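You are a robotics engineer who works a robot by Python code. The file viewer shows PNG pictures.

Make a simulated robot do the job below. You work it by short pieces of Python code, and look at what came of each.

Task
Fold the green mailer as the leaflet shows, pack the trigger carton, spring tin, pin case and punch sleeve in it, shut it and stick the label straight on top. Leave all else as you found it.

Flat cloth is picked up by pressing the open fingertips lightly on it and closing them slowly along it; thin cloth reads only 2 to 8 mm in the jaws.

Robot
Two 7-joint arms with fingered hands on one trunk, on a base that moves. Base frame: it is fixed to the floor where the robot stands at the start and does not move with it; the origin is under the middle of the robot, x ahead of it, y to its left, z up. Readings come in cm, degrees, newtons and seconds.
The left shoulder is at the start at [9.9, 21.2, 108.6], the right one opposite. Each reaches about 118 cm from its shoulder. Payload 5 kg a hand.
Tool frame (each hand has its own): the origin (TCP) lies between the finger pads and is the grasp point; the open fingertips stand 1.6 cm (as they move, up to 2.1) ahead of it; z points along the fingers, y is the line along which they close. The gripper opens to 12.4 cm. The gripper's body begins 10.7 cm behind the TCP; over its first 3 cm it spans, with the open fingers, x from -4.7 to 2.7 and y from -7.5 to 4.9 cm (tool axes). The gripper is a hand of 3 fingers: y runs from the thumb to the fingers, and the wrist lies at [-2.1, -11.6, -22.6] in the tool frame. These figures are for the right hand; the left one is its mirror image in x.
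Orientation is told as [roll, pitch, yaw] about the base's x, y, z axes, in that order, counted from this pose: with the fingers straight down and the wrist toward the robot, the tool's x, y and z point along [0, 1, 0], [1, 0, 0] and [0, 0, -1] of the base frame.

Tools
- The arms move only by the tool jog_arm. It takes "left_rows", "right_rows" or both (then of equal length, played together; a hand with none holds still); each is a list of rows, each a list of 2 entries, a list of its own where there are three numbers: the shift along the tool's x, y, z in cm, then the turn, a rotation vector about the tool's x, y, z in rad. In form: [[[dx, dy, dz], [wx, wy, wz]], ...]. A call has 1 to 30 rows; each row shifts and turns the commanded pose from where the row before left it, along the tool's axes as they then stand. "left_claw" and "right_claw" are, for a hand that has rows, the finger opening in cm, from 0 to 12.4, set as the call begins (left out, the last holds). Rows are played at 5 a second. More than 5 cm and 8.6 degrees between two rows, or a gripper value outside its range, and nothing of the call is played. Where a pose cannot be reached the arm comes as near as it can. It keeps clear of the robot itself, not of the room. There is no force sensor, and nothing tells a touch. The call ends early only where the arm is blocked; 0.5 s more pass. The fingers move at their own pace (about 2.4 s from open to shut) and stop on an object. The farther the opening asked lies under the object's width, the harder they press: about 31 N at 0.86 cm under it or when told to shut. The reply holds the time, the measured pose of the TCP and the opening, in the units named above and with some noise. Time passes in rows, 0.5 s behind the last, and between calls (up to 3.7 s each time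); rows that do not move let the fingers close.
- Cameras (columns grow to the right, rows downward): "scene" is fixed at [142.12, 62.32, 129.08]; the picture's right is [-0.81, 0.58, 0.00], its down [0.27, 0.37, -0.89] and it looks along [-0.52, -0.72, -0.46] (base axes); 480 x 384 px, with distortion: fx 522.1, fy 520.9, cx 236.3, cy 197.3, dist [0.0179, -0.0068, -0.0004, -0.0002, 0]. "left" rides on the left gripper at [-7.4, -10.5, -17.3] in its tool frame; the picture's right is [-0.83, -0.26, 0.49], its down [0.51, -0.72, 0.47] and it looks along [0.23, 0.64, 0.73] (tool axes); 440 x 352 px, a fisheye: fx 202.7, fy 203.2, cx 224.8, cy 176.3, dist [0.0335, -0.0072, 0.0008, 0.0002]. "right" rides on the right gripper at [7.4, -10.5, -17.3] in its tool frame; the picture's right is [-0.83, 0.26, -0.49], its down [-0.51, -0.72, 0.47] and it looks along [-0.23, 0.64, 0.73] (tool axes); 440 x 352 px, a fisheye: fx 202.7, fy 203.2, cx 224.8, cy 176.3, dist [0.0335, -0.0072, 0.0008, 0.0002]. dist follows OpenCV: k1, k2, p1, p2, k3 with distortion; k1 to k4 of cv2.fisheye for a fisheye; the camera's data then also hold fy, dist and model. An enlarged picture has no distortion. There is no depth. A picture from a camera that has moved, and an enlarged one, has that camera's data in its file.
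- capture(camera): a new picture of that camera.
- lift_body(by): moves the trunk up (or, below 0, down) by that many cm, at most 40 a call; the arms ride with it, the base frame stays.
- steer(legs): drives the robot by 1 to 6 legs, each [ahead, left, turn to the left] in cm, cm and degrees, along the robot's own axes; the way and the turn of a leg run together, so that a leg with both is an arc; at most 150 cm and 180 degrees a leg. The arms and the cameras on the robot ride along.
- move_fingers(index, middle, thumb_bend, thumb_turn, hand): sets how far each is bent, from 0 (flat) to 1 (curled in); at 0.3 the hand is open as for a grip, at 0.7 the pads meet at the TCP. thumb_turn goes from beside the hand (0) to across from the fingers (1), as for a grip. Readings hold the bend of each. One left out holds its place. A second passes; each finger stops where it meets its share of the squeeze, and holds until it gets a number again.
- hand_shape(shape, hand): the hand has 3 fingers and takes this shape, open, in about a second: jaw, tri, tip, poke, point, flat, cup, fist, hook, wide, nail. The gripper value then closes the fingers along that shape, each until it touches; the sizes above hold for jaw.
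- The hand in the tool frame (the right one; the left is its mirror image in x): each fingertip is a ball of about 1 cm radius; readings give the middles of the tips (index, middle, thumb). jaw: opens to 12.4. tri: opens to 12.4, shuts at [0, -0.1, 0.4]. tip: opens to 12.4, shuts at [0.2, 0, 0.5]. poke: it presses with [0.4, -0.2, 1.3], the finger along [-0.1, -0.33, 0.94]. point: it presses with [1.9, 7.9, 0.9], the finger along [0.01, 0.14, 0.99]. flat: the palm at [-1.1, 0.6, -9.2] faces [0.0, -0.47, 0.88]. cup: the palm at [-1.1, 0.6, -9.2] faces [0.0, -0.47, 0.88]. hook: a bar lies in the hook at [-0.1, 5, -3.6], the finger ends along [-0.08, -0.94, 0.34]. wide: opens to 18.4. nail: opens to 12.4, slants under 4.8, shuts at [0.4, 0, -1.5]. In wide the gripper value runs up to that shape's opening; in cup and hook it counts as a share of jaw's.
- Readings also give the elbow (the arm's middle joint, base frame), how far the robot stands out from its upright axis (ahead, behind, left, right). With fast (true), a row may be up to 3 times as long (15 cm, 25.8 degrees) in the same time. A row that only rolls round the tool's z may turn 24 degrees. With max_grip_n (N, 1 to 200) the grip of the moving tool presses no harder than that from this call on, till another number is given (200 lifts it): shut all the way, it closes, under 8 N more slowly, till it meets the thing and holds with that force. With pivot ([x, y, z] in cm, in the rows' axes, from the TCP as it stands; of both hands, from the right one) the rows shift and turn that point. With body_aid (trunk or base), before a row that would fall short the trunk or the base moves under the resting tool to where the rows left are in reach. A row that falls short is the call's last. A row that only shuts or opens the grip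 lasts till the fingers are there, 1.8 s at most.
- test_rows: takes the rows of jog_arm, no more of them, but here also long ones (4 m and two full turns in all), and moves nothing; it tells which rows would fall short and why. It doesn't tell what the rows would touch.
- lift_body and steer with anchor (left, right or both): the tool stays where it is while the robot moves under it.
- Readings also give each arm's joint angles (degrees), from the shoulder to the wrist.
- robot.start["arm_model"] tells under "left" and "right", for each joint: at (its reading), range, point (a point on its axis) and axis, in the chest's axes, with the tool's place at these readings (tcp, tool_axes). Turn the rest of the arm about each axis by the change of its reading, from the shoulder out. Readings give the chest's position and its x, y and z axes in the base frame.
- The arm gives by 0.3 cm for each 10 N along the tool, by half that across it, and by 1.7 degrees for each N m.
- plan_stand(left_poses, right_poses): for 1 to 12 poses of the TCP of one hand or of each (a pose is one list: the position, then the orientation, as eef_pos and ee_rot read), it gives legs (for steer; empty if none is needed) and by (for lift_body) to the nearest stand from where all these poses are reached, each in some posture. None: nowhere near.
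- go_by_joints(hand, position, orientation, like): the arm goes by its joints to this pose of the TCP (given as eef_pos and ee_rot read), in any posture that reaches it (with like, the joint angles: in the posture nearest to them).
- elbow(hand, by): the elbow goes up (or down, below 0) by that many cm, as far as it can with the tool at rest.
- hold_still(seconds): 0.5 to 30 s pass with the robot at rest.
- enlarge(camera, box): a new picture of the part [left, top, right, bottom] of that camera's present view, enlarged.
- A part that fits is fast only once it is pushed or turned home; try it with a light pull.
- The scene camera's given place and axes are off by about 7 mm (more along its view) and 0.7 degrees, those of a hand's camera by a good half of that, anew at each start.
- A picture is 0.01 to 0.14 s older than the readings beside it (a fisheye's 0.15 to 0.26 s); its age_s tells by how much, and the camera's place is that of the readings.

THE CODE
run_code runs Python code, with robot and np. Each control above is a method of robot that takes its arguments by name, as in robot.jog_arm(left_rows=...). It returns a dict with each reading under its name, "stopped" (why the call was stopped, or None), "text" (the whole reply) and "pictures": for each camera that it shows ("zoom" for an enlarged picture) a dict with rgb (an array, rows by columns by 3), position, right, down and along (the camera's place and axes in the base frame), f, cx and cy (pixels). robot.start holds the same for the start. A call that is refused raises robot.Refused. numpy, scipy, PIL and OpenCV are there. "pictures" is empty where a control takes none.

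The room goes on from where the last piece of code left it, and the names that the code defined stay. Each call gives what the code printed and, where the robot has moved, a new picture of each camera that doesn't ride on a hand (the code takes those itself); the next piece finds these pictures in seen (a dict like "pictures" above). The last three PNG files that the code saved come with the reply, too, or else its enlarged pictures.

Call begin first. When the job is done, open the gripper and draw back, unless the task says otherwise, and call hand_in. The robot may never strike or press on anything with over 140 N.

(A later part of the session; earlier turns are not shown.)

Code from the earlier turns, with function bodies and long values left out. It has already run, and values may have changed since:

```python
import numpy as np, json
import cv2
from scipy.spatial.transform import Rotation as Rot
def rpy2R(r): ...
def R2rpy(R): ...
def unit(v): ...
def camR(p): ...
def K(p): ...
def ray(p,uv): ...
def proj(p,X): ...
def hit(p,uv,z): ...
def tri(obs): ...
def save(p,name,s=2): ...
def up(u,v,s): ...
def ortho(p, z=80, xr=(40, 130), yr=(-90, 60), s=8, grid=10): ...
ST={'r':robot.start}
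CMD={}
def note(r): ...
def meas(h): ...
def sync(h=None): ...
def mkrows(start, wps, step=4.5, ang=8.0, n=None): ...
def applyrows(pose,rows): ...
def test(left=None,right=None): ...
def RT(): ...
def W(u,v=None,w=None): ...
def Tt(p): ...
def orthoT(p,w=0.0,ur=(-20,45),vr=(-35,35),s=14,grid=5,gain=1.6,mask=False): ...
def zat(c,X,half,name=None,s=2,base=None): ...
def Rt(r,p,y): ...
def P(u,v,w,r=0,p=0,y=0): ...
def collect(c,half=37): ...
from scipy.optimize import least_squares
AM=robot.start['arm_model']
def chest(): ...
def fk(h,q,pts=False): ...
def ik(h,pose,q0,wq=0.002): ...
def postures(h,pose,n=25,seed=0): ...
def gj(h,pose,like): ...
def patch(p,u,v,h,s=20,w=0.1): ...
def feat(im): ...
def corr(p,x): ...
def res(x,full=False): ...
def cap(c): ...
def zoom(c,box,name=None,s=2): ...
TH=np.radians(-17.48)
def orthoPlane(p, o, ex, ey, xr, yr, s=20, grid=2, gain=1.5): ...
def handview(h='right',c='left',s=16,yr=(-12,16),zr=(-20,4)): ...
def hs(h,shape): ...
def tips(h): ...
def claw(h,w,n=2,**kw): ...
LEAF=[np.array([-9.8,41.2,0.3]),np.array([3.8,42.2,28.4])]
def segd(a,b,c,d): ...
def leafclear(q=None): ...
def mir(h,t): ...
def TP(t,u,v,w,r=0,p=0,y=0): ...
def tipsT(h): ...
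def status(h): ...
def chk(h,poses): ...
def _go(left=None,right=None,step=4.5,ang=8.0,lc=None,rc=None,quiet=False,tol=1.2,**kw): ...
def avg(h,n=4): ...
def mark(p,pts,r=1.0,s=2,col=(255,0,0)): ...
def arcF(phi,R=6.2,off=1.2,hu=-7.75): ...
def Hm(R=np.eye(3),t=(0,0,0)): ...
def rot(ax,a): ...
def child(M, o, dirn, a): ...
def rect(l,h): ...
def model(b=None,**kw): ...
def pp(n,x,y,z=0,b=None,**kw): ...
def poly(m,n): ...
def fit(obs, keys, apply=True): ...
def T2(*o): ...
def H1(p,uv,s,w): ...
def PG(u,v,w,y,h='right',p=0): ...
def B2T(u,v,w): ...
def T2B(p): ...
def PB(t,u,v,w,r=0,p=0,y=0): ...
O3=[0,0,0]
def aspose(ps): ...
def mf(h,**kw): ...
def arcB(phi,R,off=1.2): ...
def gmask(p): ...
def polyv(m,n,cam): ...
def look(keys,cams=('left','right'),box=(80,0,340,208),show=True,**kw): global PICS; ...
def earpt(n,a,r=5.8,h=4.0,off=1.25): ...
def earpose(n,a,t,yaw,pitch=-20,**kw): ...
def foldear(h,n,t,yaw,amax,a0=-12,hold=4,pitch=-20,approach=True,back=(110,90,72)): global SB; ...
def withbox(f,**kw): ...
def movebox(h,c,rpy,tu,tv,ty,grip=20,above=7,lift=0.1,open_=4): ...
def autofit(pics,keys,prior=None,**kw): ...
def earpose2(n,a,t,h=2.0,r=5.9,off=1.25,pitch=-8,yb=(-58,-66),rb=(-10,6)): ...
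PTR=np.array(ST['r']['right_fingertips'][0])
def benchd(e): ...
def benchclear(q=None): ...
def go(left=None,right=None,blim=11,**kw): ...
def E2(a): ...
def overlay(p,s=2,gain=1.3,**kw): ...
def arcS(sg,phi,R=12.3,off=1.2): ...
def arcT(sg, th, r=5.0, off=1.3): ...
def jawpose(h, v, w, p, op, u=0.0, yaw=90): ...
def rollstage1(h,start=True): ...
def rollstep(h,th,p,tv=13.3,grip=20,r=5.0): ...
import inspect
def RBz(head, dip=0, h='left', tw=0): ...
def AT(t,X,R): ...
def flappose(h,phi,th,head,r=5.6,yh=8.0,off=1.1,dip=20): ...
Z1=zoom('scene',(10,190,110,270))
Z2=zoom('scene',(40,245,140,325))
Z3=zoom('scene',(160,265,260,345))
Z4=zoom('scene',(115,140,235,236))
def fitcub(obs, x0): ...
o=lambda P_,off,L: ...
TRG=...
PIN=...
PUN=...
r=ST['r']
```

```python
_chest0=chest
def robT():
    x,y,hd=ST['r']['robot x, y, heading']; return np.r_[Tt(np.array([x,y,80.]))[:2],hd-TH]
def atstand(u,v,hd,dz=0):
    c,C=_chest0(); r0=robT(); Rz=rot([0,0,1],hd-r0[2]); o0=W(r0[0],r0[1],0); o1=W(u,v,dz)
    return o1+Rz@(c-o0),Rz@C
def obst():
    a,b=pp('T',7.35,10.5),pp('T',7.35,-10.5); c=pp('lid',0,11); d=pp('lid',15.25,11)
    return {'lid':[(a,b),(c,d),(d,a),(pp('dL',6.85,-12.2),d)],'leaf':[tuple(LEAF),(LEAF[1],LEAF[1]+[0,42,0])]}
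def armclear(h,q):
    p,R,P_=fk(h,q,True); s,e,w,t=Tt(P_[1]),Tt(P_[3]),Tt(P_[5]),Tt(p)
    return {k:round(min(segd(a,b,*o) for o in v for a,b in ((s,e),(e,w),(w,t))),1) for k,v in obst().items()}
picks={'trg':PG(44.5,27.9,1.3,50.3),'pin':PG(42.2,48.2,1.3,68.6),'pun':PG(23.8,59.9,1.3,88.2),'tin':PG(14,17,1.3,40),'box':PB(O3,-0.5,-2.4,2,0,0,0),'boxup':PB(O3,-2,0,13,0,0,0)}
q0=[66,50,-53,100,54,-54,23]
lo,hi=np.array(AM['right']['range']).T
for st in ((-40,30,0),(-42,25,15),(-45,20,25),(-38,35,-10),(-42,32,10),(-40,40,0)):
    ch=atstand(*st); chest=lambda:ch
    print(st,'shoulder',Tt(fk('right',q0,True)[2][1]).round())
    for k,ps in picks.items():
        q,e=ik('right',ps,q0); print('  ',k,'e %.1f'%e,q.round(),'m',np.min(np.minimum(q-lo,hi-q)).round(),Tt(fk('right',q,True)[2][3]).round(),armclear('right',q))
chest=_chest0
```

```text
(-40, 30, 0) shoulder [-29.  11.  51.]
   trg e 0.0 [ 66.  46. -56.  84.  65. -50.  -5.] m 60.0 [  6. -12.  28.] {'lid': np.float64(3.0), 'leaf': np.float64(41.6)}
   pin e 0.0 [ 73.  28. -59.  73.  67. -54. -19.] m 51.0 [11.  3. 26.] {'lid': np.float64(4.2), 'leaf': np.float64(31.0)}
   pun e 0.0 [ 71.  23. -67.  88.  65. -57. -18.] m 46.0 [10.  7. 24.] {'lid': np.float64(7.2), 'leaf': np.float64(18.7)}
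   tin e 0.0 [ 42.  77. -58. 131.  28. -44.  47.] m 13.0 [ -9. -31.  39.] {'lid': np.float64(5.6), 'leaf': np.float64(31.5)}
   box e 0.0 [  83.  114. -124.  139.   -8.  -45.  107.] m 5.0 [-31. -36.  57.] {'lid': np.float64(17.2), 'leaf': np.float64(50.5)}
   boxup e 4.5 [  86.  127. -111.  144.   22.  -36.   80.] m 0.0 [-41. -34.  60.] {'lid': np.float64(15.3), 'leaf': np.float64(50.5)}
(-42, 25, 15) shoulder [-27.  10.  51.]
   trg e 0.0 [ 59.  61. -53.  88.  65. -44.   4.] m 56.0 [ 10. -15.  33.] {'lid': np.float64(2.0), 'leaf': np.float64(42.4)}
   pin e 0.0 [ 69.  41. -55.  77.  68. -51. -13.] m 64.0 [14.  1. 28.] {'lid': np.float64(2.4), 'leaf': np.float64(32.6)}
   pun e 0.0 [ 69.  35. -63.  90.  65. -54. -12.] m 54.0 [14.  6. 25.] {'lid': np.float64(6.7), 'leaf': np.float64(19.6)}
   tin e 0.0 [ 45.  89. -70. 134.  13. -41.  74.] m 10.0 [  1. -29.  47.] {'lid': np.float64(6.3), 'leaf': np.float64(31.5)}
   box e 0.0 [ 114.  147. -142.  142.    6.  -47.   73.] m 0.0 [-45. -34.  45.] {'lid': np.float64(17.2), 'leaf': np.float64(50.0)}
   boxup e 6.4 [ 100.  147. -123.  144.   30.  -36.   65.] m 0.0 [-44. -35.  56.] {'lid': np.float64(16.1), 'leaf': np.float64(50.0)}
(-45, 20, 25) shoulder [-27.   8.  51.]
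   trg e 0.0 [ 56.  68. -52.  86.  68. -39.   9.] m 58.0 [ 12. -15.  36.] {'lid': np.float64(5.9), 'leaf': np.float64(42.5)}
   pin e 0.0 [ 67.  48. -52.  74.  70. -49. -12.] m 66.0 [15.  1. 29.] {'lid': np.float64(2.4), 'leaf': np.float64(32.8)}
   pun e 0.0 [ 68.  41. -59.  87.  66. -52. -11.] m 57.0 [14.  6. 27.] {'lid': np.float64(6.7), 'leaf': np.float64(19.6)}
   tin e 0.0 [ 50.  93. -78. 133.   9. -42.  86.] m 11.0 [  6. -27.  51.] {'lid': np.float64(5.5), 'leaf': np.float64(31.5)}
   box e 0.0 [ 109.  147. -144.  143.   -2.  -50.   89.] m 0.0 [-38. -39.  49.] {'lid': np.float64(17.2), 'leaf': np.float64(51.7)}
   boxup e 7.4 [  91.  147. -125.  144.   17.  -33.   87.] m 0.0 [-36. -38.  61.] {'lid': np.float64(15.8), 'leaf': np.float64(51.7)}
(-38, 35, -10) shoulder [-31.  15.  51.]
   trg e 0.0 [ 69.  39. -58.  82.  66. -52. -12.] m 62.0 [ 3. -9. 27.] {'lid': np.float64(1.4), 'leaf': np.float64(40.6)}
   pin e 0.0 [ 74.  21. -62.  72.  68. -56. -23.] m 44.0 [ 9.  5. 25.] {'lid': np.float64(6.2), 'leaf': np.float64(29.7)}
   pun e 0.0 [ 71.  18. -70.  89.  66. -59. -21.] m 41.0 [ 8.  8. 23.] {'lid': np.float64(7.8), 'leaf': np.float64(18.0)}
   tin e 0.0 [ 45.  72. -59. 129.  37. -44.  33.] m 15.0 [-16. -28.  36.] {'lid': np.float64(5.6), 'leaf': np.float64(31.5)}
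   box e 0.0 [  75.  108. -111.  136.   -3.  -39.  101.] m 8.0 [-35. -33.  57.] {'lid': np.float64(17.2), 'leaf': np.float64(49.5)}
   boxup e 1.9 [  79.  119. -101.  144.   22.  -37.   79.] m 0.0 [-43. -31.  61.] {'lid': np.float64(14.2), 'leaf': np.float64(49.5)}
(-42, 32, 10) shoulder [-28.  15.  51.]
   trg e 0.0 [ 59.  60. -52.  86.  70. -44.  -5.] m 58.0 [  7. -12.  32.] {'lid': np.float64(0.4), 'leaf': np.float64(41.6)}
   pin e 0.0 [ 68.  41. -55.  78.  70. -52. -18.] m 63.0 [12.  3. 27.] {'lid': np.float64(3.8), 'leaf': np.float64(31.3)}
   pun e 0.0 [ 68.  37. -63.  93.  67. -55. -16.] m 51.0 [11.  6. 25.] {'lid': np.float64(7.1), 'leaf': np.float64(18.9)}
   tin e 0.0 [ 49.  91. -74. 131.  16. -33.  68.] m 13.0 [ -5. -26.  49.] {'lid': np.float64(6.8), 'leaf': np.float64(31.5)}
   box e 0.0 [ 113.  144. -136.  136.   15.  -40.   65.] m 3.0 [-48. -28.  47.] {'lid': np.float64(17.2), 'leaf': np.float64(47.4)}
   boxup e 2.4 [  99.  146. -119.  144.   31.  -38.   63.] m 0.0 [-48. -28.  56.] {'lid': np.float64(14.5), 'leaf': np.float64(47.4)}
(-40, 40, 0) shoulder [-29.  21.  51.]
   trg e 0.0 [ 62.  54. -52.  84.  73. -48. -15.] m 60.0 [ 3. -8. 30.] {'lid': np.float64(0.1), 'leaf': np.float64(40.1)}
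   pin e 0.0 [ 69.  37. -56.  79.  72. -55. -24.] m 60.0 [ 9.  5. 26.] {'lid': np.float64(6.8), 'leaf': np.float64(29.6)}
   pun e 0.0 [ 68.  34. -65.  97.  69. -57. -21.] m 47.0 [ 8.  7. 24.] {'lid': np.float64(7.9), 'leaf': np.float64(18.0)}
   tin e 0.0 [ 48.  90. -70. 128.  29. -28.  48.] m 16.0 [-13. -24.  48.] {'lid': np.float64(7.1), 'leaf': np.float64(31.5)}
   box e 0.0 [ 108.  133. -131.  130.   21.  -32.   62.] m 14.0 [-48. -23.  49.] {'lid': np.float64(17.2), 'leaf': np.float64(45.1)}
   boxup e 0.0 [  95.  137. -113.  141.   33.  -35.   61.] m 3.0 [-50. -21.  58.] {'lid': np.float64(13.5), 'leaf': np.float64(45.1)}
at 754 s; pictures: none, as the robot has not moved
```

```python
print(TH)
THd=np.degrees(TH) if abs(TH)<3 else TH
def robT():
    x,y,hd=ST['r']['robot x, y, heading']; return np.r_[Tt(np.array([x,y,80.]))[:2],hd-THd]
print(robT())
def survey(stands,picks,h='right',q0=(66,50,-53,100,54,-54,23)):
    global chest
    lo,hi=np.array(AM[h]['range']).T
    try:
        for st in stands:
            ch=atstand(*st); chest=lambda:ch
            print(st,'shoulder',Tt(fk(h,q0,True)[2][1]).round())
            for k,ps in picks.items():
                q,e=ik(h,ps,q0); print('  ',k,'e %.1f'%e,q.round(),'m',np.min(np.minimum(q-lo,hi-q)).round(),Tt(fk(h,q,True)[2][3]).round(),{a:float(b) for a,b in armclear(h,q).items()})
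    finally: chest=_chest0
survey(((-42,55,-10),(-42,50,0),(-45,58,-20),(-42,62,-25)),picks,q0=(85,60,-65,90,70,-50,-10))
```

```text
-0.3050835532486088
[-77.17 -12.35   0.58]
(-42, 55, -10) shoulder [-41.  33.  51.]
   trg e 0.0 [ 80.  24. -64.  53.  86. -55. -45.] m 47.0 [-5. 10. 30.] {'lid': 13.8, 'leaf': 30.2}
   pin e 0.0 [ 81.  12. -67.  54.  86. -59. -50.] m 35.0 [-1. 19. 29.] {'lid': 21.2, 'leaf': 19.3}
   pun e 0.0 [ 78.  18. -77.  84.  83. -59. -42.] m 41.0 [-4. 15. 27.] {'lid': 17.8, 'leaf': 12.6}
   tin e 0.0 [ 68.  66. -73. 108.  76. -38. -13.] m 36.0 [-31. -11.  37.] {'lid': 7.4, 'leaf': 31.5}
   box e 0.0 [ 71.  93. -88. 109.  47. -23.  46.] m 35.0 [-49. -14.  51.] {'lid': 17.2, 'leaf': 50.9}
   boxup e 0.0 [ 80. 101. -86. 119.  59. -33.  37.] m 25.0 [-54. -13.  54.] {'lid': 13.5, 'leaf': 50.9}
(-42, 50, 0) shoulder [-37.  29.  51.]
   trg e 0.0 [ 77.  37. -65.  66.  85. -51. -34.] m 60.0 [-3.  3. 31.] {'lid': 8.6, 'leaf': 34.9}
   pin e 0.0 [ 79.  23. -68.  64.  84. -55. -40.] m 46.0 [ 3. 13. 29.] {'lid': 15.5, 'leaf': 23.8}
   pun e 0.0 [ 77.  25. -77.  89.  81. -56. -35.] m 48.0 [ 1. 12. 27.] {'lid': 13.5, 'leaf': 14.9}
   tin e 0.0 [ 65.  76. -75. 115.  65. -32.   3.] m 29.0 [-26. -17.  41.] {'lid': 7.2, 'leaf': 31.5}
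   box e 0.0 [ 100.  106. -119.  117.   35.  -26.   57.] m 27.0 [-48. -18.  51.] {'lid': 17.2, 'leaf': 48.7}
   boxup e 0.0 [  94.  114. -102.  127.   50.  -34.   45.] m 17.0 [-53. -16.  55.] {'lid': 13.5, 'leaf': 48.7}
(-45, 58, -20) shoulder [-48.  37.  51.]
   trg e 0.1 [ 90.  -3. -54.  11.  86. -60. -72.] m 9.0 [-3. 26. 36.] {'lid': 24.1, 'leaf': 18.2}
   pin e 0.0 [ 86.  -9. -61.  24.  85. -64. -70.] m 14.0 [-3. 32. 33.] {'lid': 34.2, 'leaf': 9.9}
   pun e 0.0 [ 78.   6. -76.  72.  86. -64. -53.] m 29.0 [-9. 21. 27.] {'lid': 25.5, 'leaf': 9.1}
   tin e 0.0 [ 72.  51. -71.  96.  81. -46. -24.] m 48.0 [-35.  -6.  32.] {'lid': 7.7, 'leaf': 31.5}
   box e 0.0 [ 65.  77. -71.  99.  61. -32.  24.] m 45.0 [-53. -10.  42.] {'lid': 17.2, 'leaf': 53.4}
   boxup e 0.0 [ 74.  83. -71. 109.  65. -41.  26.] m 35.0 [-57. -10.  47.] {'lid': 13.5, 'leaf': 51.0}
(-42, 62, -25) shoulder [-47.  41.  51.]
   trg e 0.0 [ 89.  -5. -55.  13.  86. -62. -73.] m 11.0 [-3. 28. 36.] {'lid': 24.8, 'leaf': 16.8}
   pin e 0.0 [ 84.  -8. -63.  31.  86. -65. -68.] m 15.0 [-4. 32. 32.] {'lid': 33.4, 'leaf': 9.9}
   pun e 0.0 [ 78.   6. -77.  76.  86. -66. -54.] m 29.0 [-10.  22.  26.] {'lid': 26.5, 'leaf': 8.6}
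   tin e 0.0 [ 73.  49. -71.  94.  84. -49. -31.] m 50.0 [-36.  -2.  32.] {'lid': 8.0, 'leaf': 31.5}
   box e 0.0 [ 67.  73. -70.  94.  69. -33.  12.] m 50.0 [-54.  -5.  40.] {'lid': 17.2, 'leaf': 53.4}
   boxup e 0.0 [ 75.  80. -69. 105.  71. -42.  16.] m 39.0 [-57.  -6.  45.] {'lid': 13.5, 'leaf': 51.0}
at 754 s; pictures: none, as the robot has not moved
```

```python
for q in ((10,25,-10,70,0,0,0),(0,25,-10,90,30,-30,0),(-10,30,-20,110,60,-40,0),(0,35,-20,120,70,-60,0),(10,30,0,110,80,-70,0)):
    p,R,P_=fk('left',q,True); print(q,'tcp',Tt(p).round(),'rpy',R2rpy(RT().T@R).round(),'elb',Tt(P_[3]).round(),'wr',Tt(P_[5]).round())
print(ST['r']['left_joint angles'],robot.start['left_joint angles'],robot.start['left_eef_pos'],robot.start['left_ee_rot'],robot.start['stands out'])
chk('left',[P(-30,20,25,0,0,0),P(-50,28,15,0,10,20),P(-60,30,0,0,20,20),P(-62,30,-15,0,30,20)])
```

```text
(10, 25, -10, 70, 0, 0, 0) tcp [-22.  30. -36.] rpy [ 23. -16. -22.] elb [-77.  29.   7.] wr [-41.  30. -19.]
(0, 25, -10, 90, 30, -30, 0) tcp [-35.  17. -34.] rpy [-8.  1. -6.] elb [-84.  29.   9.] wr [-45.  23. -12.]
(-10, 30, -20, 110, 60, -40, 0) tcp [-51.  -5. -21.] rpy [-43.  10. -19.] elb [-91.  32.  13.] wr [-54.  14.  -5.]
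(0, 35, -20, 120, 70, -60, 0) tcp [-48.  -7.  -8.] rpy [-47.   8. -37.] elb [-83.  35.  12.] wr [-45.  14.   7.]
(10, 30, 0, 110, 80, -70, 0) tcp [-30.   6.  -1.] rpy [-50.   4. -23.] elb [-76.  33.  10.] wr [-32.  27.  12.]
[88.9, 44.1, -74.1, 111.6, 47.1, -73.2, 54.5] [116.5, 15.2, -60.2, 111.9, 49.7, -115.2, 75.1] [68.51, -10.24, 101.25] [0.0, 0.0, 0.0] [78.2, 29.7, 38.9, 70.1]
left e 1.3 [ 95.  89. -81. 144.  55. -67.  62.] margin 0.0 elb [-68.  57.  50.] 35.2
left e 7.2 [ 104.  115. -111.  144.   56.  -56.   56.] margin 0.0 elb [-90.  54.  52.] 40.2
left e 0.4 [ 110.  121. -144.  144.   25.  -53.   64.] margin 0.0 elb [-96.  51.  48.] 51.3
left e 0.0 [  91.   87. -147.  126.   11.  -41.  104.] margin 0.0 elb [-69.  57.  47.] 52.8
at 754 s; pictures: none, as the robot has not moved
```

```python
LP=[P(-12,8,35,0,-35,-10),P(-5,18,52,0,-65,0)]
chk('left',LP)
RP=[P(-16,-15,28,0,0,50),P(-24,-2,28,0,10,85)]
chk('right',RP)
go(left=LP,step=4)
go(right=RP,step=4)
save(cap('right'),'a',2.5); save(cap('left'),'b',2)
```

```text
left e 0.0 [ 82.  69. -65. 139.  17. -60.  72.] margin 5.0 elb [-55.  53.  43.] 38.2
left e 0.0 [ 81.  74. -57. 133. -12. -55.  88.] margin 11.0 elb [-58.  54.  45.] 34.9
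right e 0.0 [ 80.  42. -55. 122.  65. -78.  20.] margin 22.0 elb [-38. -63.  34.] 
right e 0.0 [ 87.  24. -63. 116.  78. -87.  -1.] margin 28.0 elb [-30. -50.  35.] 
left T [-5.07 17.96 52.03] rpy [ -0.7 -65.    0.9] err [-0.07 -0.04  0.03] aerr [-0.3 -0.   0.2] w 7.82 tips [[-2.5, 17.17, 56.31], [-2.51, 19.52, 56.35], [-6.99, 17.94, 47.28]] elb [-58.  54.  45.] leaf 35.1
right T [-24.26  -2.14  27.99] rpy [ 0.1 10.2 85.2] err [-0.26 -0.14 -0.01] aerr [-0.2  0.1  0.2] w 11.52 tips [[-24.47, 4.78, 26.27], [-22.05, 4.55, 26.25], [-24.88, -9.41, 29.12]] elb [-30. -50.  35.]
at 763 s; pictures: scene, a.png, b.png
```

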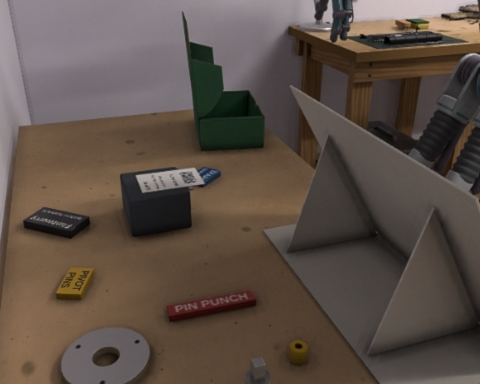

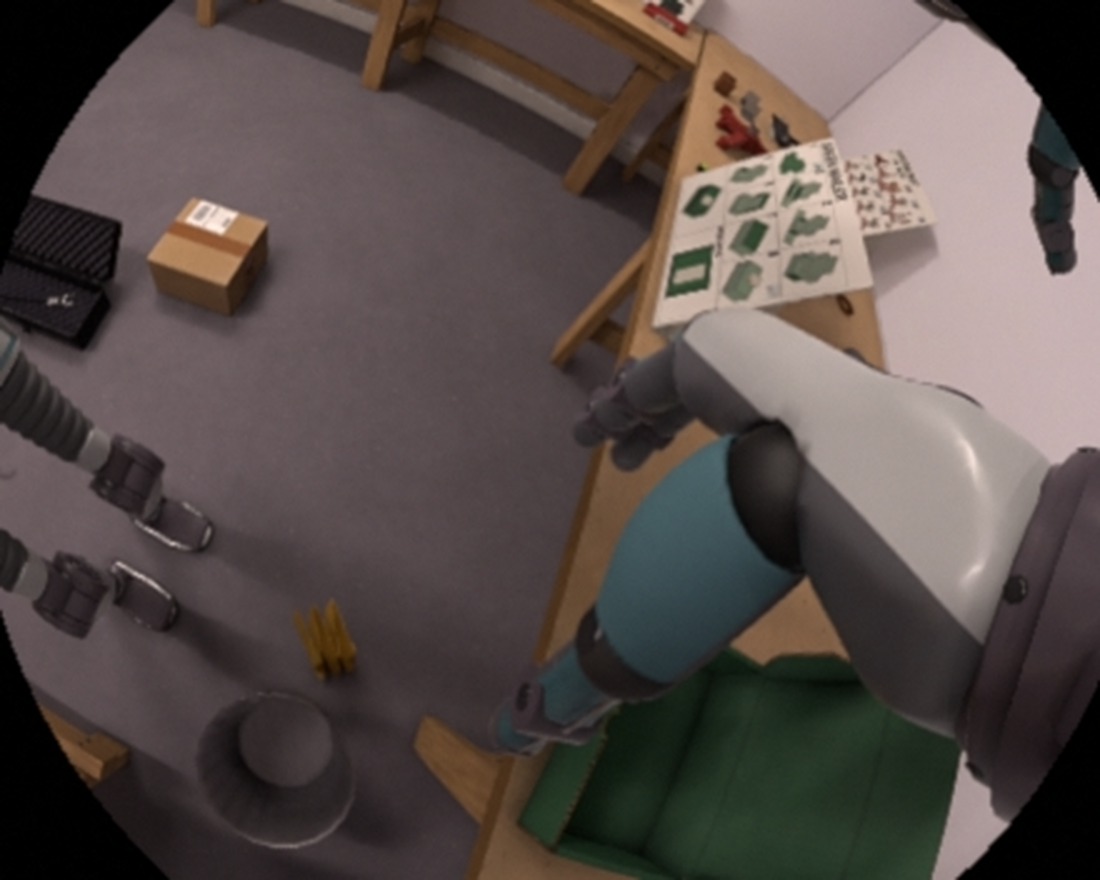

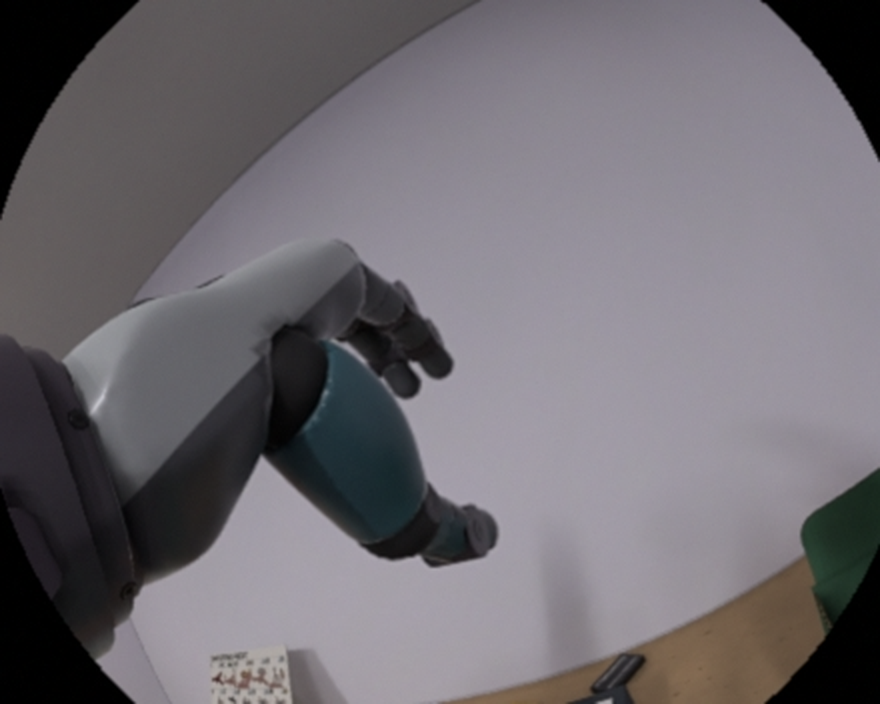

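```python
p=cap('right')
for n,uv in (('carton a',(232,316)),('carton b',(266,268)),('case',(85,348)),('trestle',(560,366)),('trestle2',(628,180)),('bench leg',(575,192)),('bench leg2',(372,90)),('toeL',(210,535)),('toeR',(175,612)),('yellow',(335,650)),('trestleR',(420,730))):
    print(n,H1(p,uv,2.5,-80).round())
print('left bench edge',H1(p,(700,70),2.5,0).round(),H1(p,(560,10),2.5,0).round())
z=zoom('right',(255,45,355,145)); save(np.ascontiguousarray(np.rot90(z['rgb'])),'a',2.4)
z=zoom('right',(280,80,340,140)); save(np.ascontiguousarray(np.rot90(z['rgb'])),'b',2.2)
```

```text
carton a [-94.  54. -80.]
carton b [-95.  73. -80.]
case [-127.   24.  -80.]
trestle [  0.  91. -80.]
trestle2 [ -0. 211. -80.]
bench leg [-20. 178. -80.]
bench leg2 [-119.  176.  -80.]
toeL [-67.  -0. -80.]
toeR [-67. -21. -80.]
yellow [-28. -12. -80.]
trestleR [ -3. -23. -80.]
left bench edge [-12. 159.   0.] [-55. 136.   0.]
at 767 s; pictures: a.png, b.png
```

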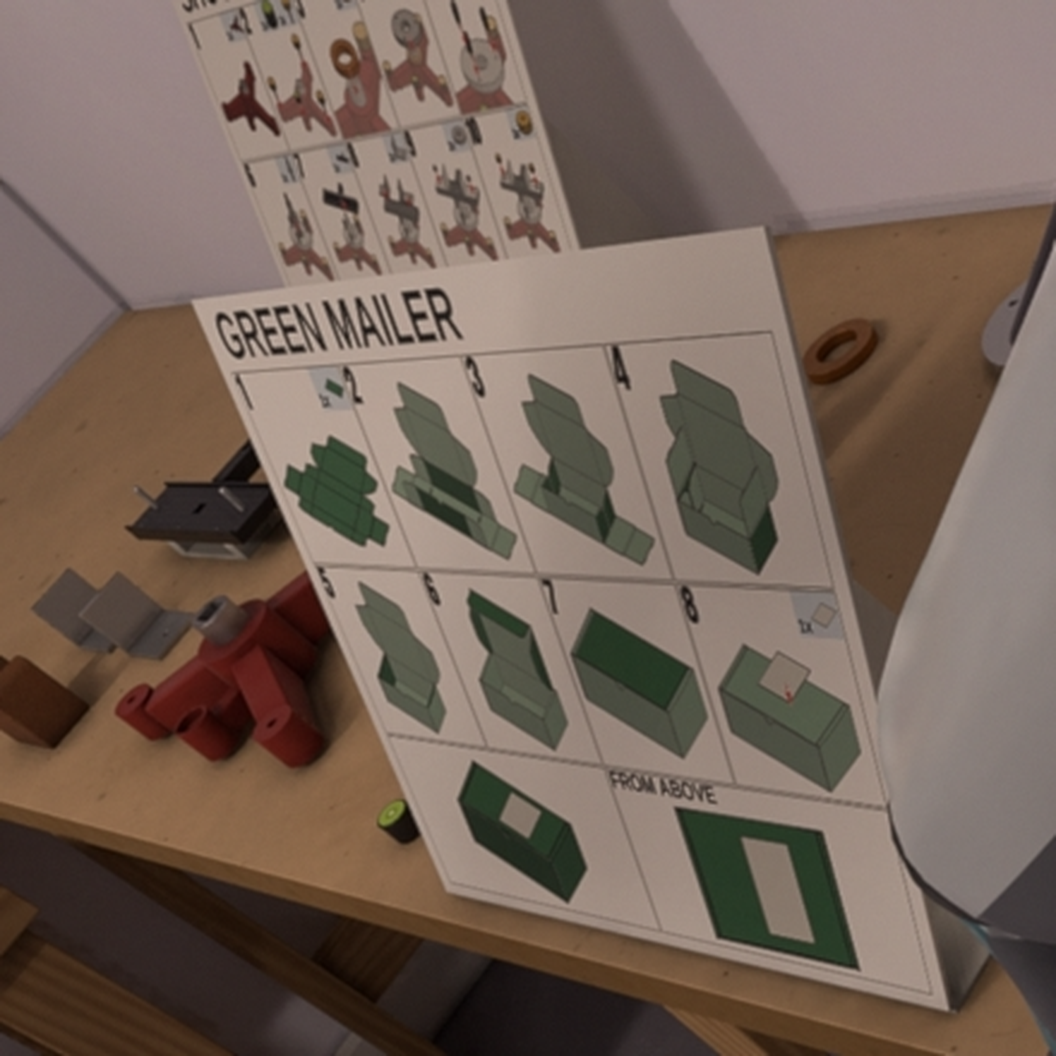

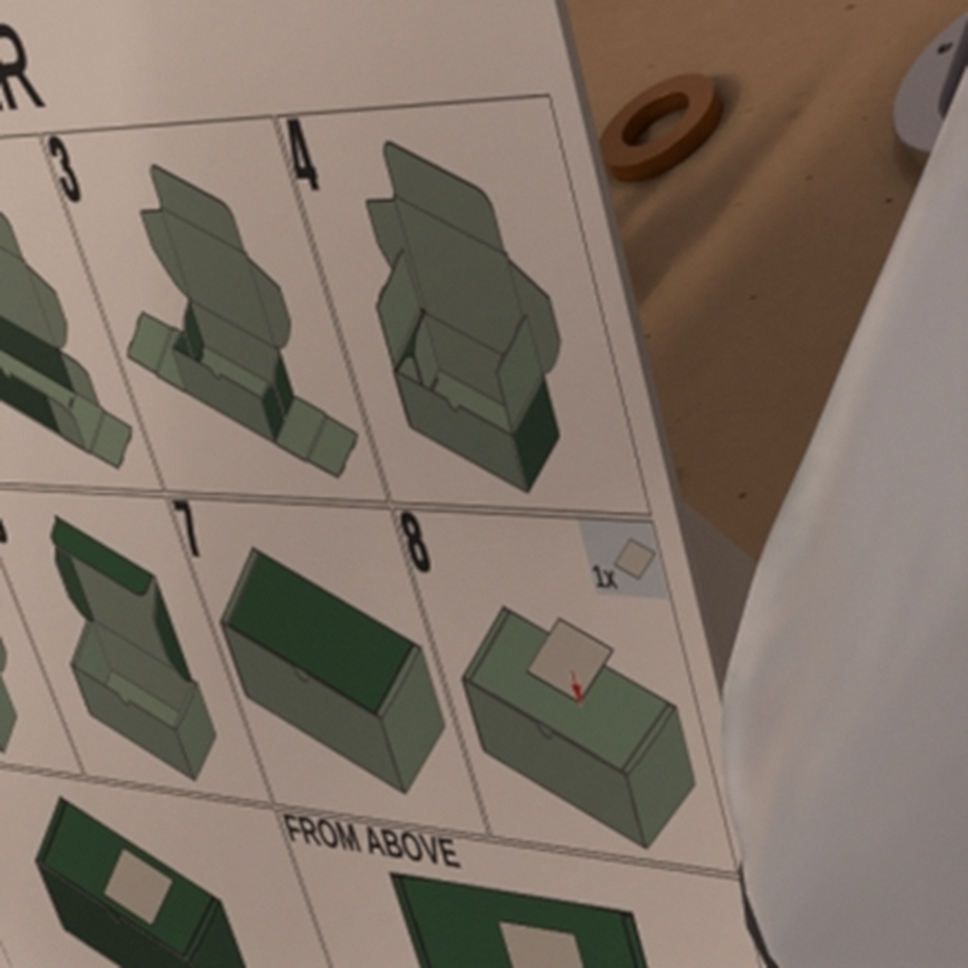

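```python
go(right=P(-22,-16,28,0,0,30),step=4)
r=note(robot.steer(legs=[[15,32,0]])); sync()
print(r['stopped'],robT()); status('left'); status('right')
save(cap('right'),'a',2)
```

```text
right T [-22.24 -16.    27.94] rpy [ 0.3  0.6 30.2] err [-0.24  0.   -0.06] aerr [-0.   0.7  0.2] w 11.52 tips [[-16.52, -11.75, 27.39], [-15.32, -13.87, 27.37], [-28.62, -19.71, 27.84]] elb [-39. -64.  34.] 
None [-62.84  19.65   0.38]
left T [ 9.75 49.49 52.11] rpy [ -0.6 -65.1   0.5] err [0. 0. 0.] aerr [0. 0. 0.] w 7.82 tips [[12.31, 48.68, 56.39], [12.31, 51.03, 56.44], [7.84, 49.49, 47.35]] elb [-43.  86.  45.] leaf 24.6
right T [-7.58 15.6  27.91] rpy [ 0.2  0.5 30. ] err [0. 0. 0.] aerr [0. 0. 0.] w 11.52 tips [[-1.85, 19.83, 27.37], [-0.65, 17.71, 27.35], [-13.98, 11.92, 27.79]] elb [-25. -32.  34.]
at 776 s; pictures: scene, a.png
```

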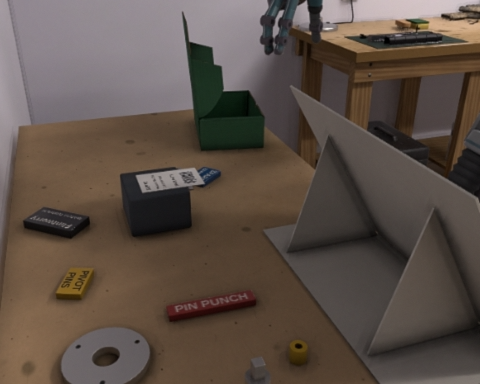

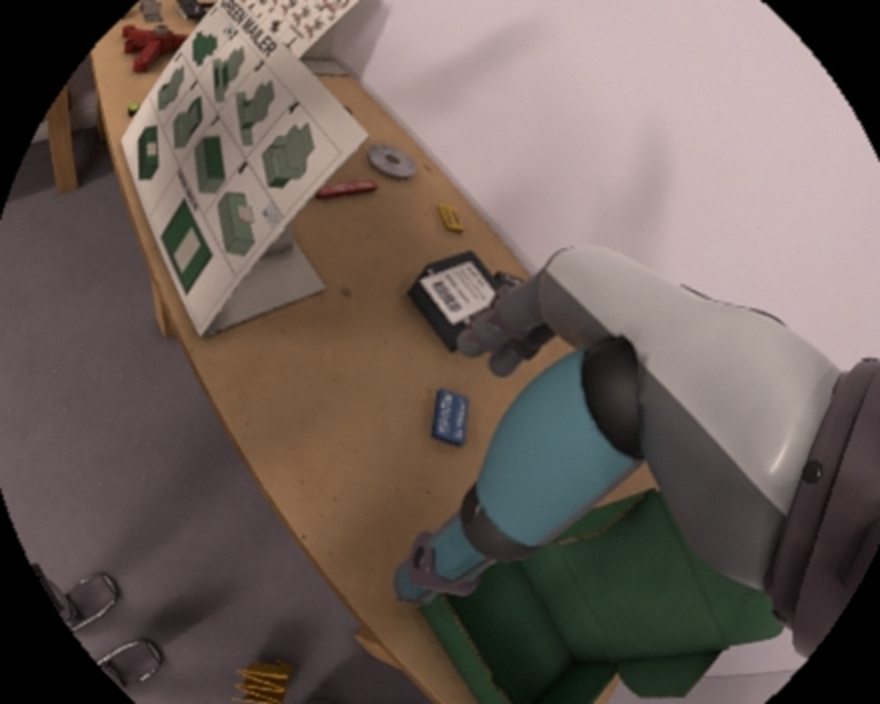

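```python
go(right=P(9,18,19,0,0,10),step=4)
rt=robT(); d=rot([0,0,1],-rt[2])@np.array([-42-rt[0],55-rt[1],0]); print(d)
r=note(robot.steer(legs=[[float(d[0]),float(d[1]),0],[0,0,float(-10-rt[2])]],anchor='right')); sync()
print(r['stopped'],robT()); status('left'); status('right'); print(r['right_joint angles'],armclear('right',r['right_joint angles']))
save(cap('right'),'a',2)
```

```text
right T [ 9.22 17.97 19.24] rpy [-0.1  0.1 10.2] err [ 0.22 -0.03  0.24] aerr [-0.1  0.1  0.2] w 11.52 tips [[16.05, 20.0, 18.75], [16.46, 17.6, 18.74], [1.96, 16.67, 19.07]] elb [-21. -24.  30.] 
[21.07 35.19  0.  ]
None [-41.56  55.15  -9.52]
left T [34.61 72.1  52.03] rpy [ -0.6 -65.2  -9.1] err [0. 0. 0.] aerr [0. 0. 0.] w 7.82 tips [[36.99, 70.88, 56.32], [37.39, 73.19, 56.36], [32.73, 72.41, 47.27]] elb [-11. 117.  45.] leaf 21.6
right T [ 9.29 18.13 19.12] rpy [ 0.1  0.1 10.1] err [0. 0. 0.] aerr [0. 0. 0.] w 11.52 tips [[16.12, 20.15, 18.63], [16.52, 17.75, 18.61], [2.02, 16.84, 18.95]] elb [-37. -13.  42.] 
[62.0, 75.1, -52.2, 131.5, 54.3, -60.5, 38.3] {'lid': np.float64(17.3), 'leaf': np.float64(25.2)}
at 791 s; pictures: scene, a.png
```

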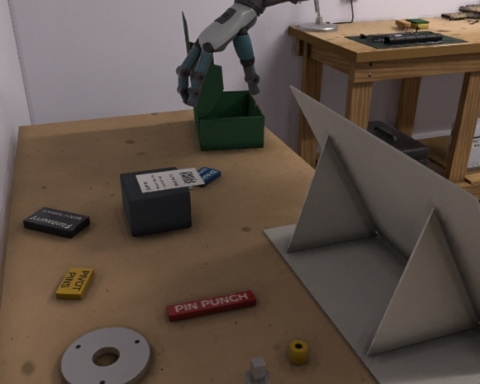

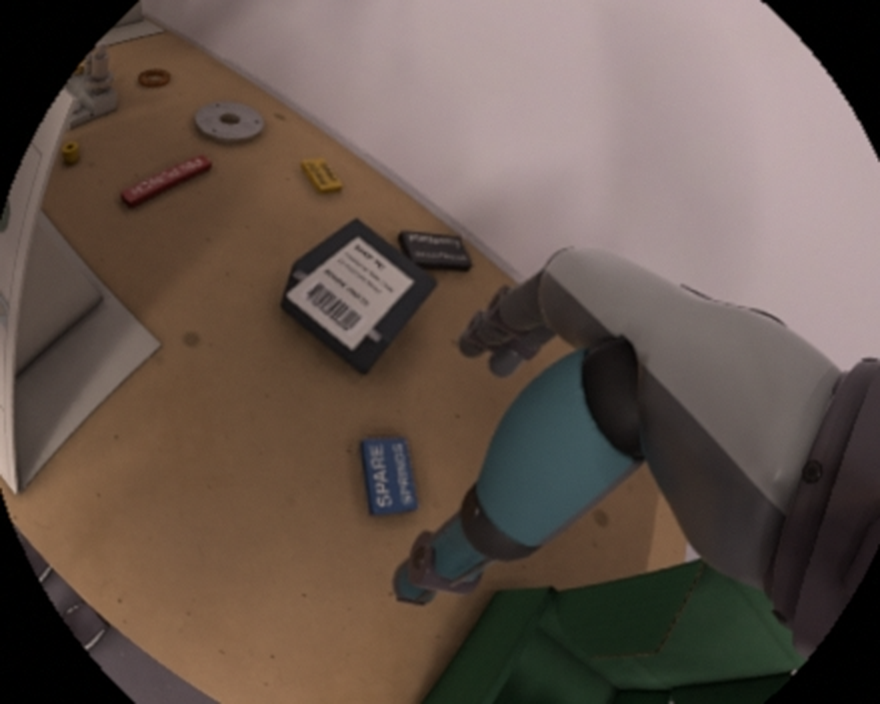

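```python
ZR=zoom('right',(130,100,230,200)); ZT=zoom('right',(165,208,225,268))
save(ZR,'a',2); save(ZT,'b',1.5)
def gor(wp,lim=10.5,**kw):
    w=[wp] if isinstance(wp,tuple) else wp
    q=np.array(ST['r']['right_joint angles']); prev=CMD['right']; mn={'lid':99,'leaf':99}
    for p1,R1 in w:
        for t in (0.33,0.66,1):
            Rm=prev[1]@Rot.from_rotvec(t*Rot.from_matrix(prev[1].T@R1).as_rotvec()).as_matrix()
            q,e=ik('right',(prev[0]+t*(p1-prev[0]),Rm),q); c=armclear('right',q); mn={k:min(mn[k],float(c[k])) for k in mn}
        prev=(p1,R1)
    if min(mn.values())<lim: raise Exception('clearance %s'%mn)
    _go(right=w,**kw); q=ST['r']['right_joint angles']
    print('  pred',mn,'now',{k:float(v) for k,v in armclear('right',q).items()},q)
gor([P(22,22,19,0,0,25)],step=4,rc=8.0)
gor([P(36,26,17,0,0,42)],step=4)
save(cap('right'),'c',2)
```

```text
right T [21.98 22.05 19.01] rpy [-0.2  0.1 24.7] err [-0.02  0.05  0.01] aerr [-0.2  0.  -0.3] w 7.85 tips [[26.04, 24.95, 18.52], [27.25, 22.69, 18.49], [17.38, 19.98, 18.72]] elb [-24.  -9.  36.] 
  pred {'lid': 16.6, 'leaf': 25.3} now {'lid': 16.8, 'leaf': 26.8} [70.9, 58.0, -54.6, 113.3, 63.5, -62.9, 14.9]
right T [36.   25.8  17.12] rpy [-0.2  0.1 41.9] err [-0.   -0.2   0.12] aerr [-0.2 -0.1 -0.1] w 7.91 tips [[39.07, 29.74, 16.54], [40.71, 27.86, 16.59], [32.22, 22.46, 16.83]] elb [-11.  -0.  34.] 
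  pred {'lid': 11.6, 'leaf': 29.2} now {'lid': 11.5, 'leaf': 34.7} [79.4, 40.3, -57.5, 85.8, 76.0, -63.9, -16.1]
at 798 s; pictures: scene, a.png, b.png, c.png
```

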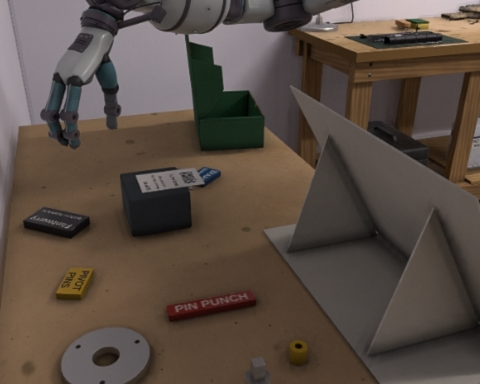

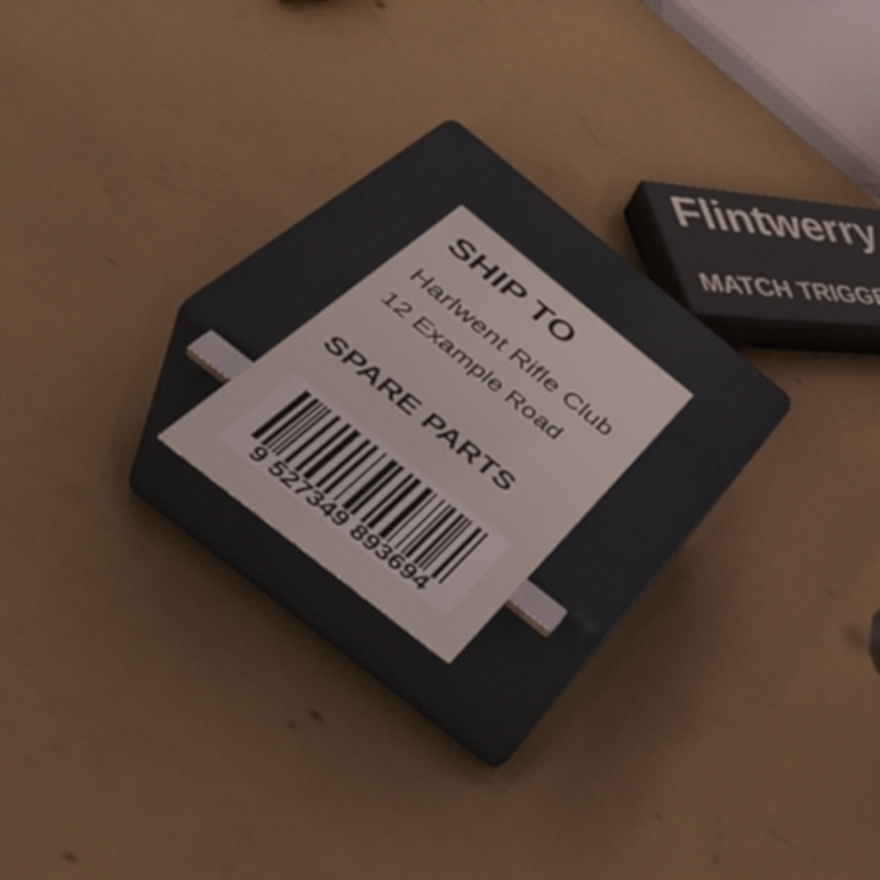

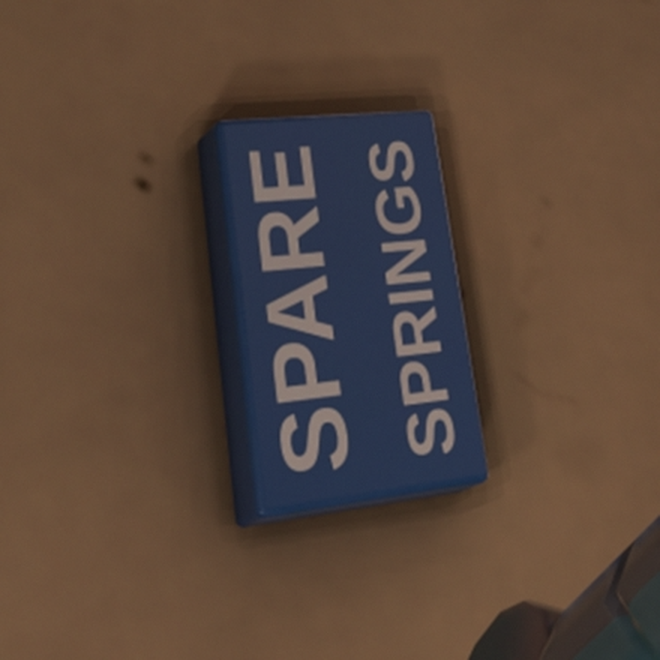

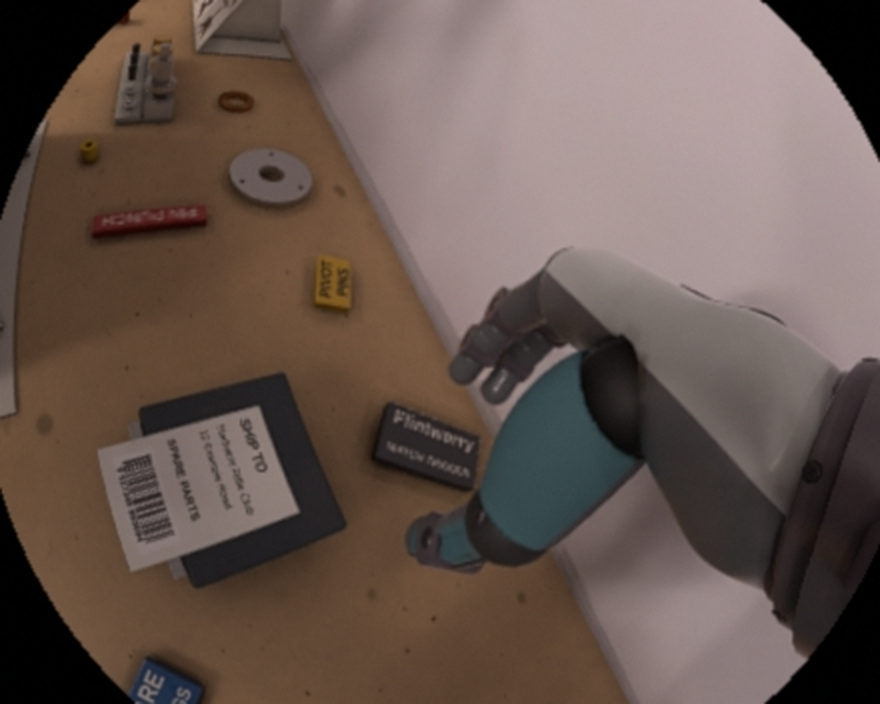

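```python
def cubpts(x):
    a=np.radians(x[2]); d=np.array([np.cos(a),np.sin(a)]); n=np.array([-d[1],d[0]])
    return [np.r_[np.array(x[:2])+d*s[0]*x[3]/2+n*s[1]*x[4]/2,x[5]] for s in ((1,1),(1,-1),(-1,-1),(-1,1))]
def drawpoly(p,polys,s=2,gain=1.3):
    im=np.clip(cv2.resize(p['rgb'],None,fx=s,fy=s,interpolation=cv2.INTER_CUBIC)*gain,0,255).astype(np.uint8)
    for pl in polys:
        pl=np.array(pl); pts=np.concatenate([np.linspace(pl[i],pl[(i+1)%len(pl)],8) for i in range(len(pl))])
        uv=(proj(p,W(pts))+0.5)*s-0.5
        cv2.polylines(im,[np.round(uv*8).astype(np.int32)],True,(0,255,0),1,cv2.LINE_AA,3)
    return im
TIN=fitcub([(ZT,uv,1.5,s) for uv,s in (((218,121),(1,1,1)),((433,110),(1,-1,1)),((487,481),(-1,-1,1)),((261,518),(-1,1,1)),((240,528),(-1,1,0)),((198,143),(1,1,0)))],[14,17,40,7,4.5,1.15])
z4=lambda a,b:(Z4,(a-624,b-499.2),1.3)
LB=[T2((ZR,(462,205),2),z4(768,771)),T2((ZR,(694,396),2),z4(732,682)),T2((ZR,(451,664),2),z4(1037,642)),T2((ZR,(157,438),2),z4(1091,729))]
Z5=zoom('right',(140,110,260,260)); Z6=zoom('right',(40,170,180,310))
save(drawpoly(Z5,[cubpts(TRG),cubpts(PIN)]),'a',1); save(drawpoly(Z6,[LB]),'b',1)
save(drawpoly(zoom('right',(35,70,115,150)),[cubpts(PUN)],1.5),'c',1)
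```

```text
[13.59 16.69 40.8   7.18  4.52  1.2 ] rms 0.87
[29.12 34.28  7.61] [0.06, 0.06]
[29.19 26.64  7.6 ] [0.04, 0.04]
[17.73 26.59  7.57] [0.08, 0.08]
[17.71 34.27  7.44] [0.09, 0.09]
at 798 s; pictures: a.png, b.png, c.png
```

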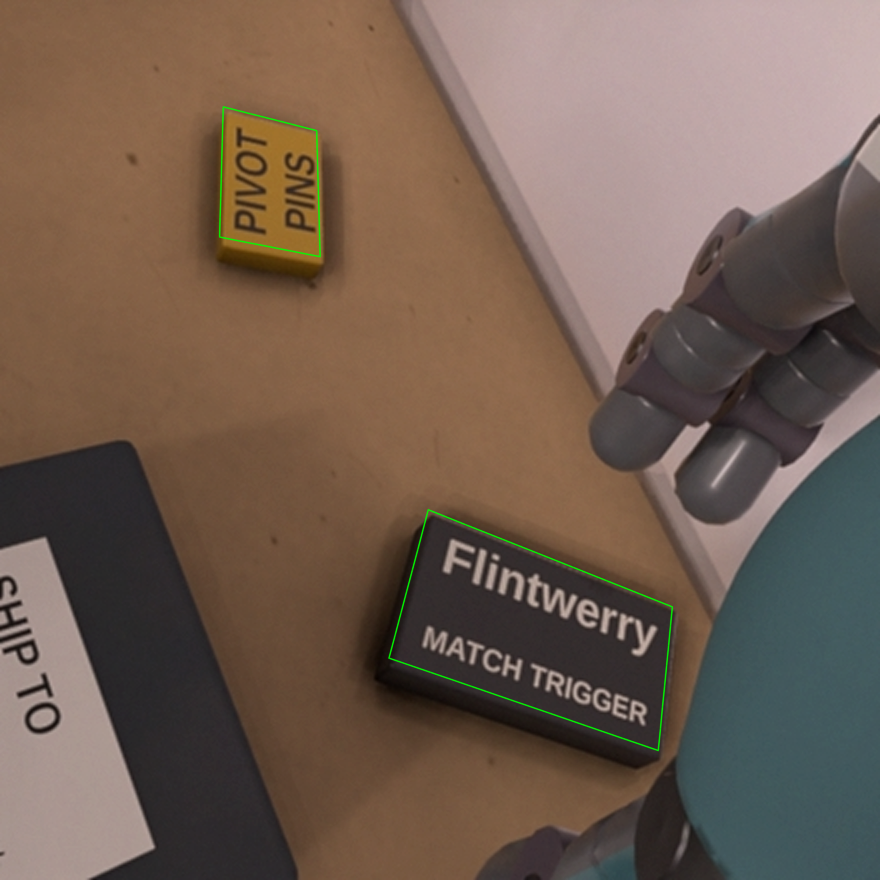

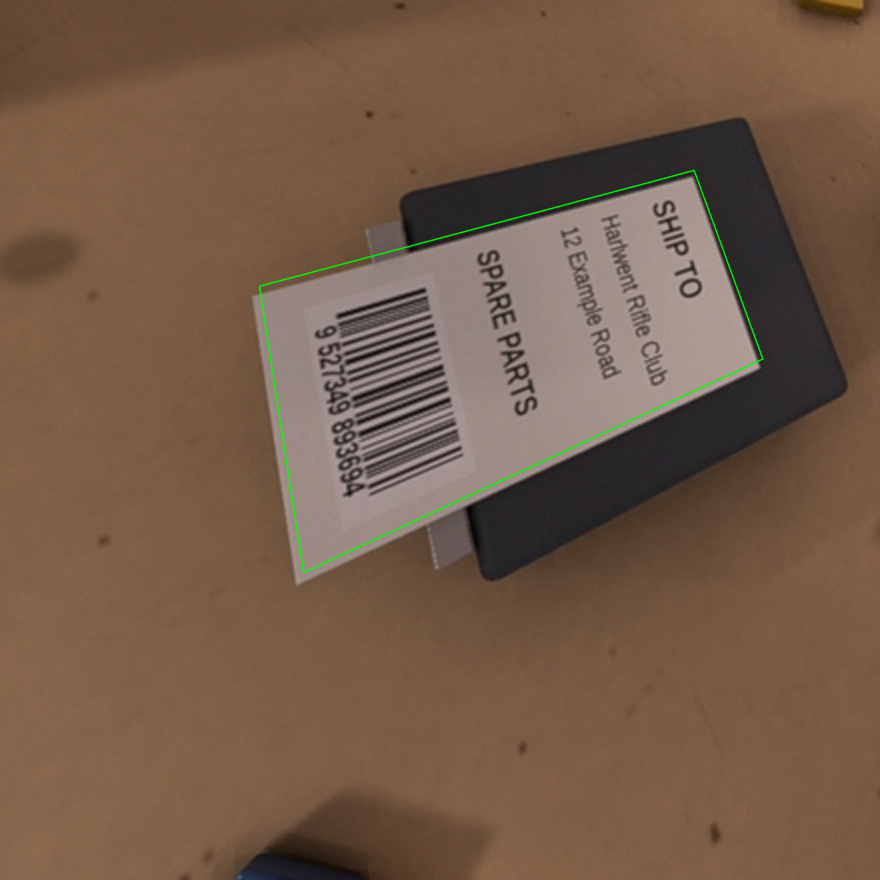

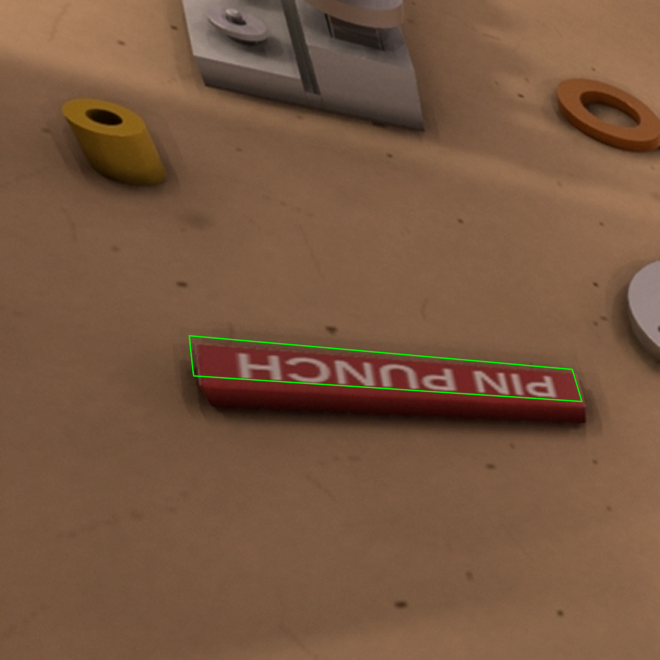

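```python
def PGi(x,w,by='w',flip=0,du=0,dv=0):
    y=x[2]+(90 if by=='w' else 0)+flip
    return PG(x[0]+du,x[1]+dv,w,y)
gor([PGi(TRG,9)],step=3)
gor([PGi(TRG,3.5)],step=2)
save(zoom('right',(170,120,300,300)),'a',1.5); save(zoom('scene',(0,130,140,250)),'b',1.5)
```

```text
right T [44.4  27.89  8.94] rpy [ 0.   0.  50.1] err [ 0.09 -0.17 -0.06] aerr [-0.   0.  -0.2] w 7.91 tips [[46.87, 32.23, 8.37], [48.77, 30.6, 8.41], [41.13, 24.05, 8.64]] elb [-5.  8. 31.] 
  pred {'lid': 11.0, 'leaf': 31.6} now {'lid': 12.9, 'leaf': 31.6} [80.4, 26.7, -57.5, 60.6, 81.1, -61.9, -39.2]
right T [44.46 28.07  3.35] rpy [ 0.  -0.1 50.1] err [ 0.15  0.01 -0.15] aerr [ 0.1 -0.1 -0.2] w 7.91 tips [[46.93, 32.42, 2.79], [48.83, 30.79, 2.83], [41.19, 24.23, 3.04]] elb [-5. 10. 30.] 
  pred {'lid': 13.1, 'leaf': 30.4} now {'lid': 13.7, 'leaf': 30.3} [77.9, 24.7, -58.1, 55.9, 81.6, -58.4, -43.4]
at 800 s; pictures: scene, a.png, b.png
```

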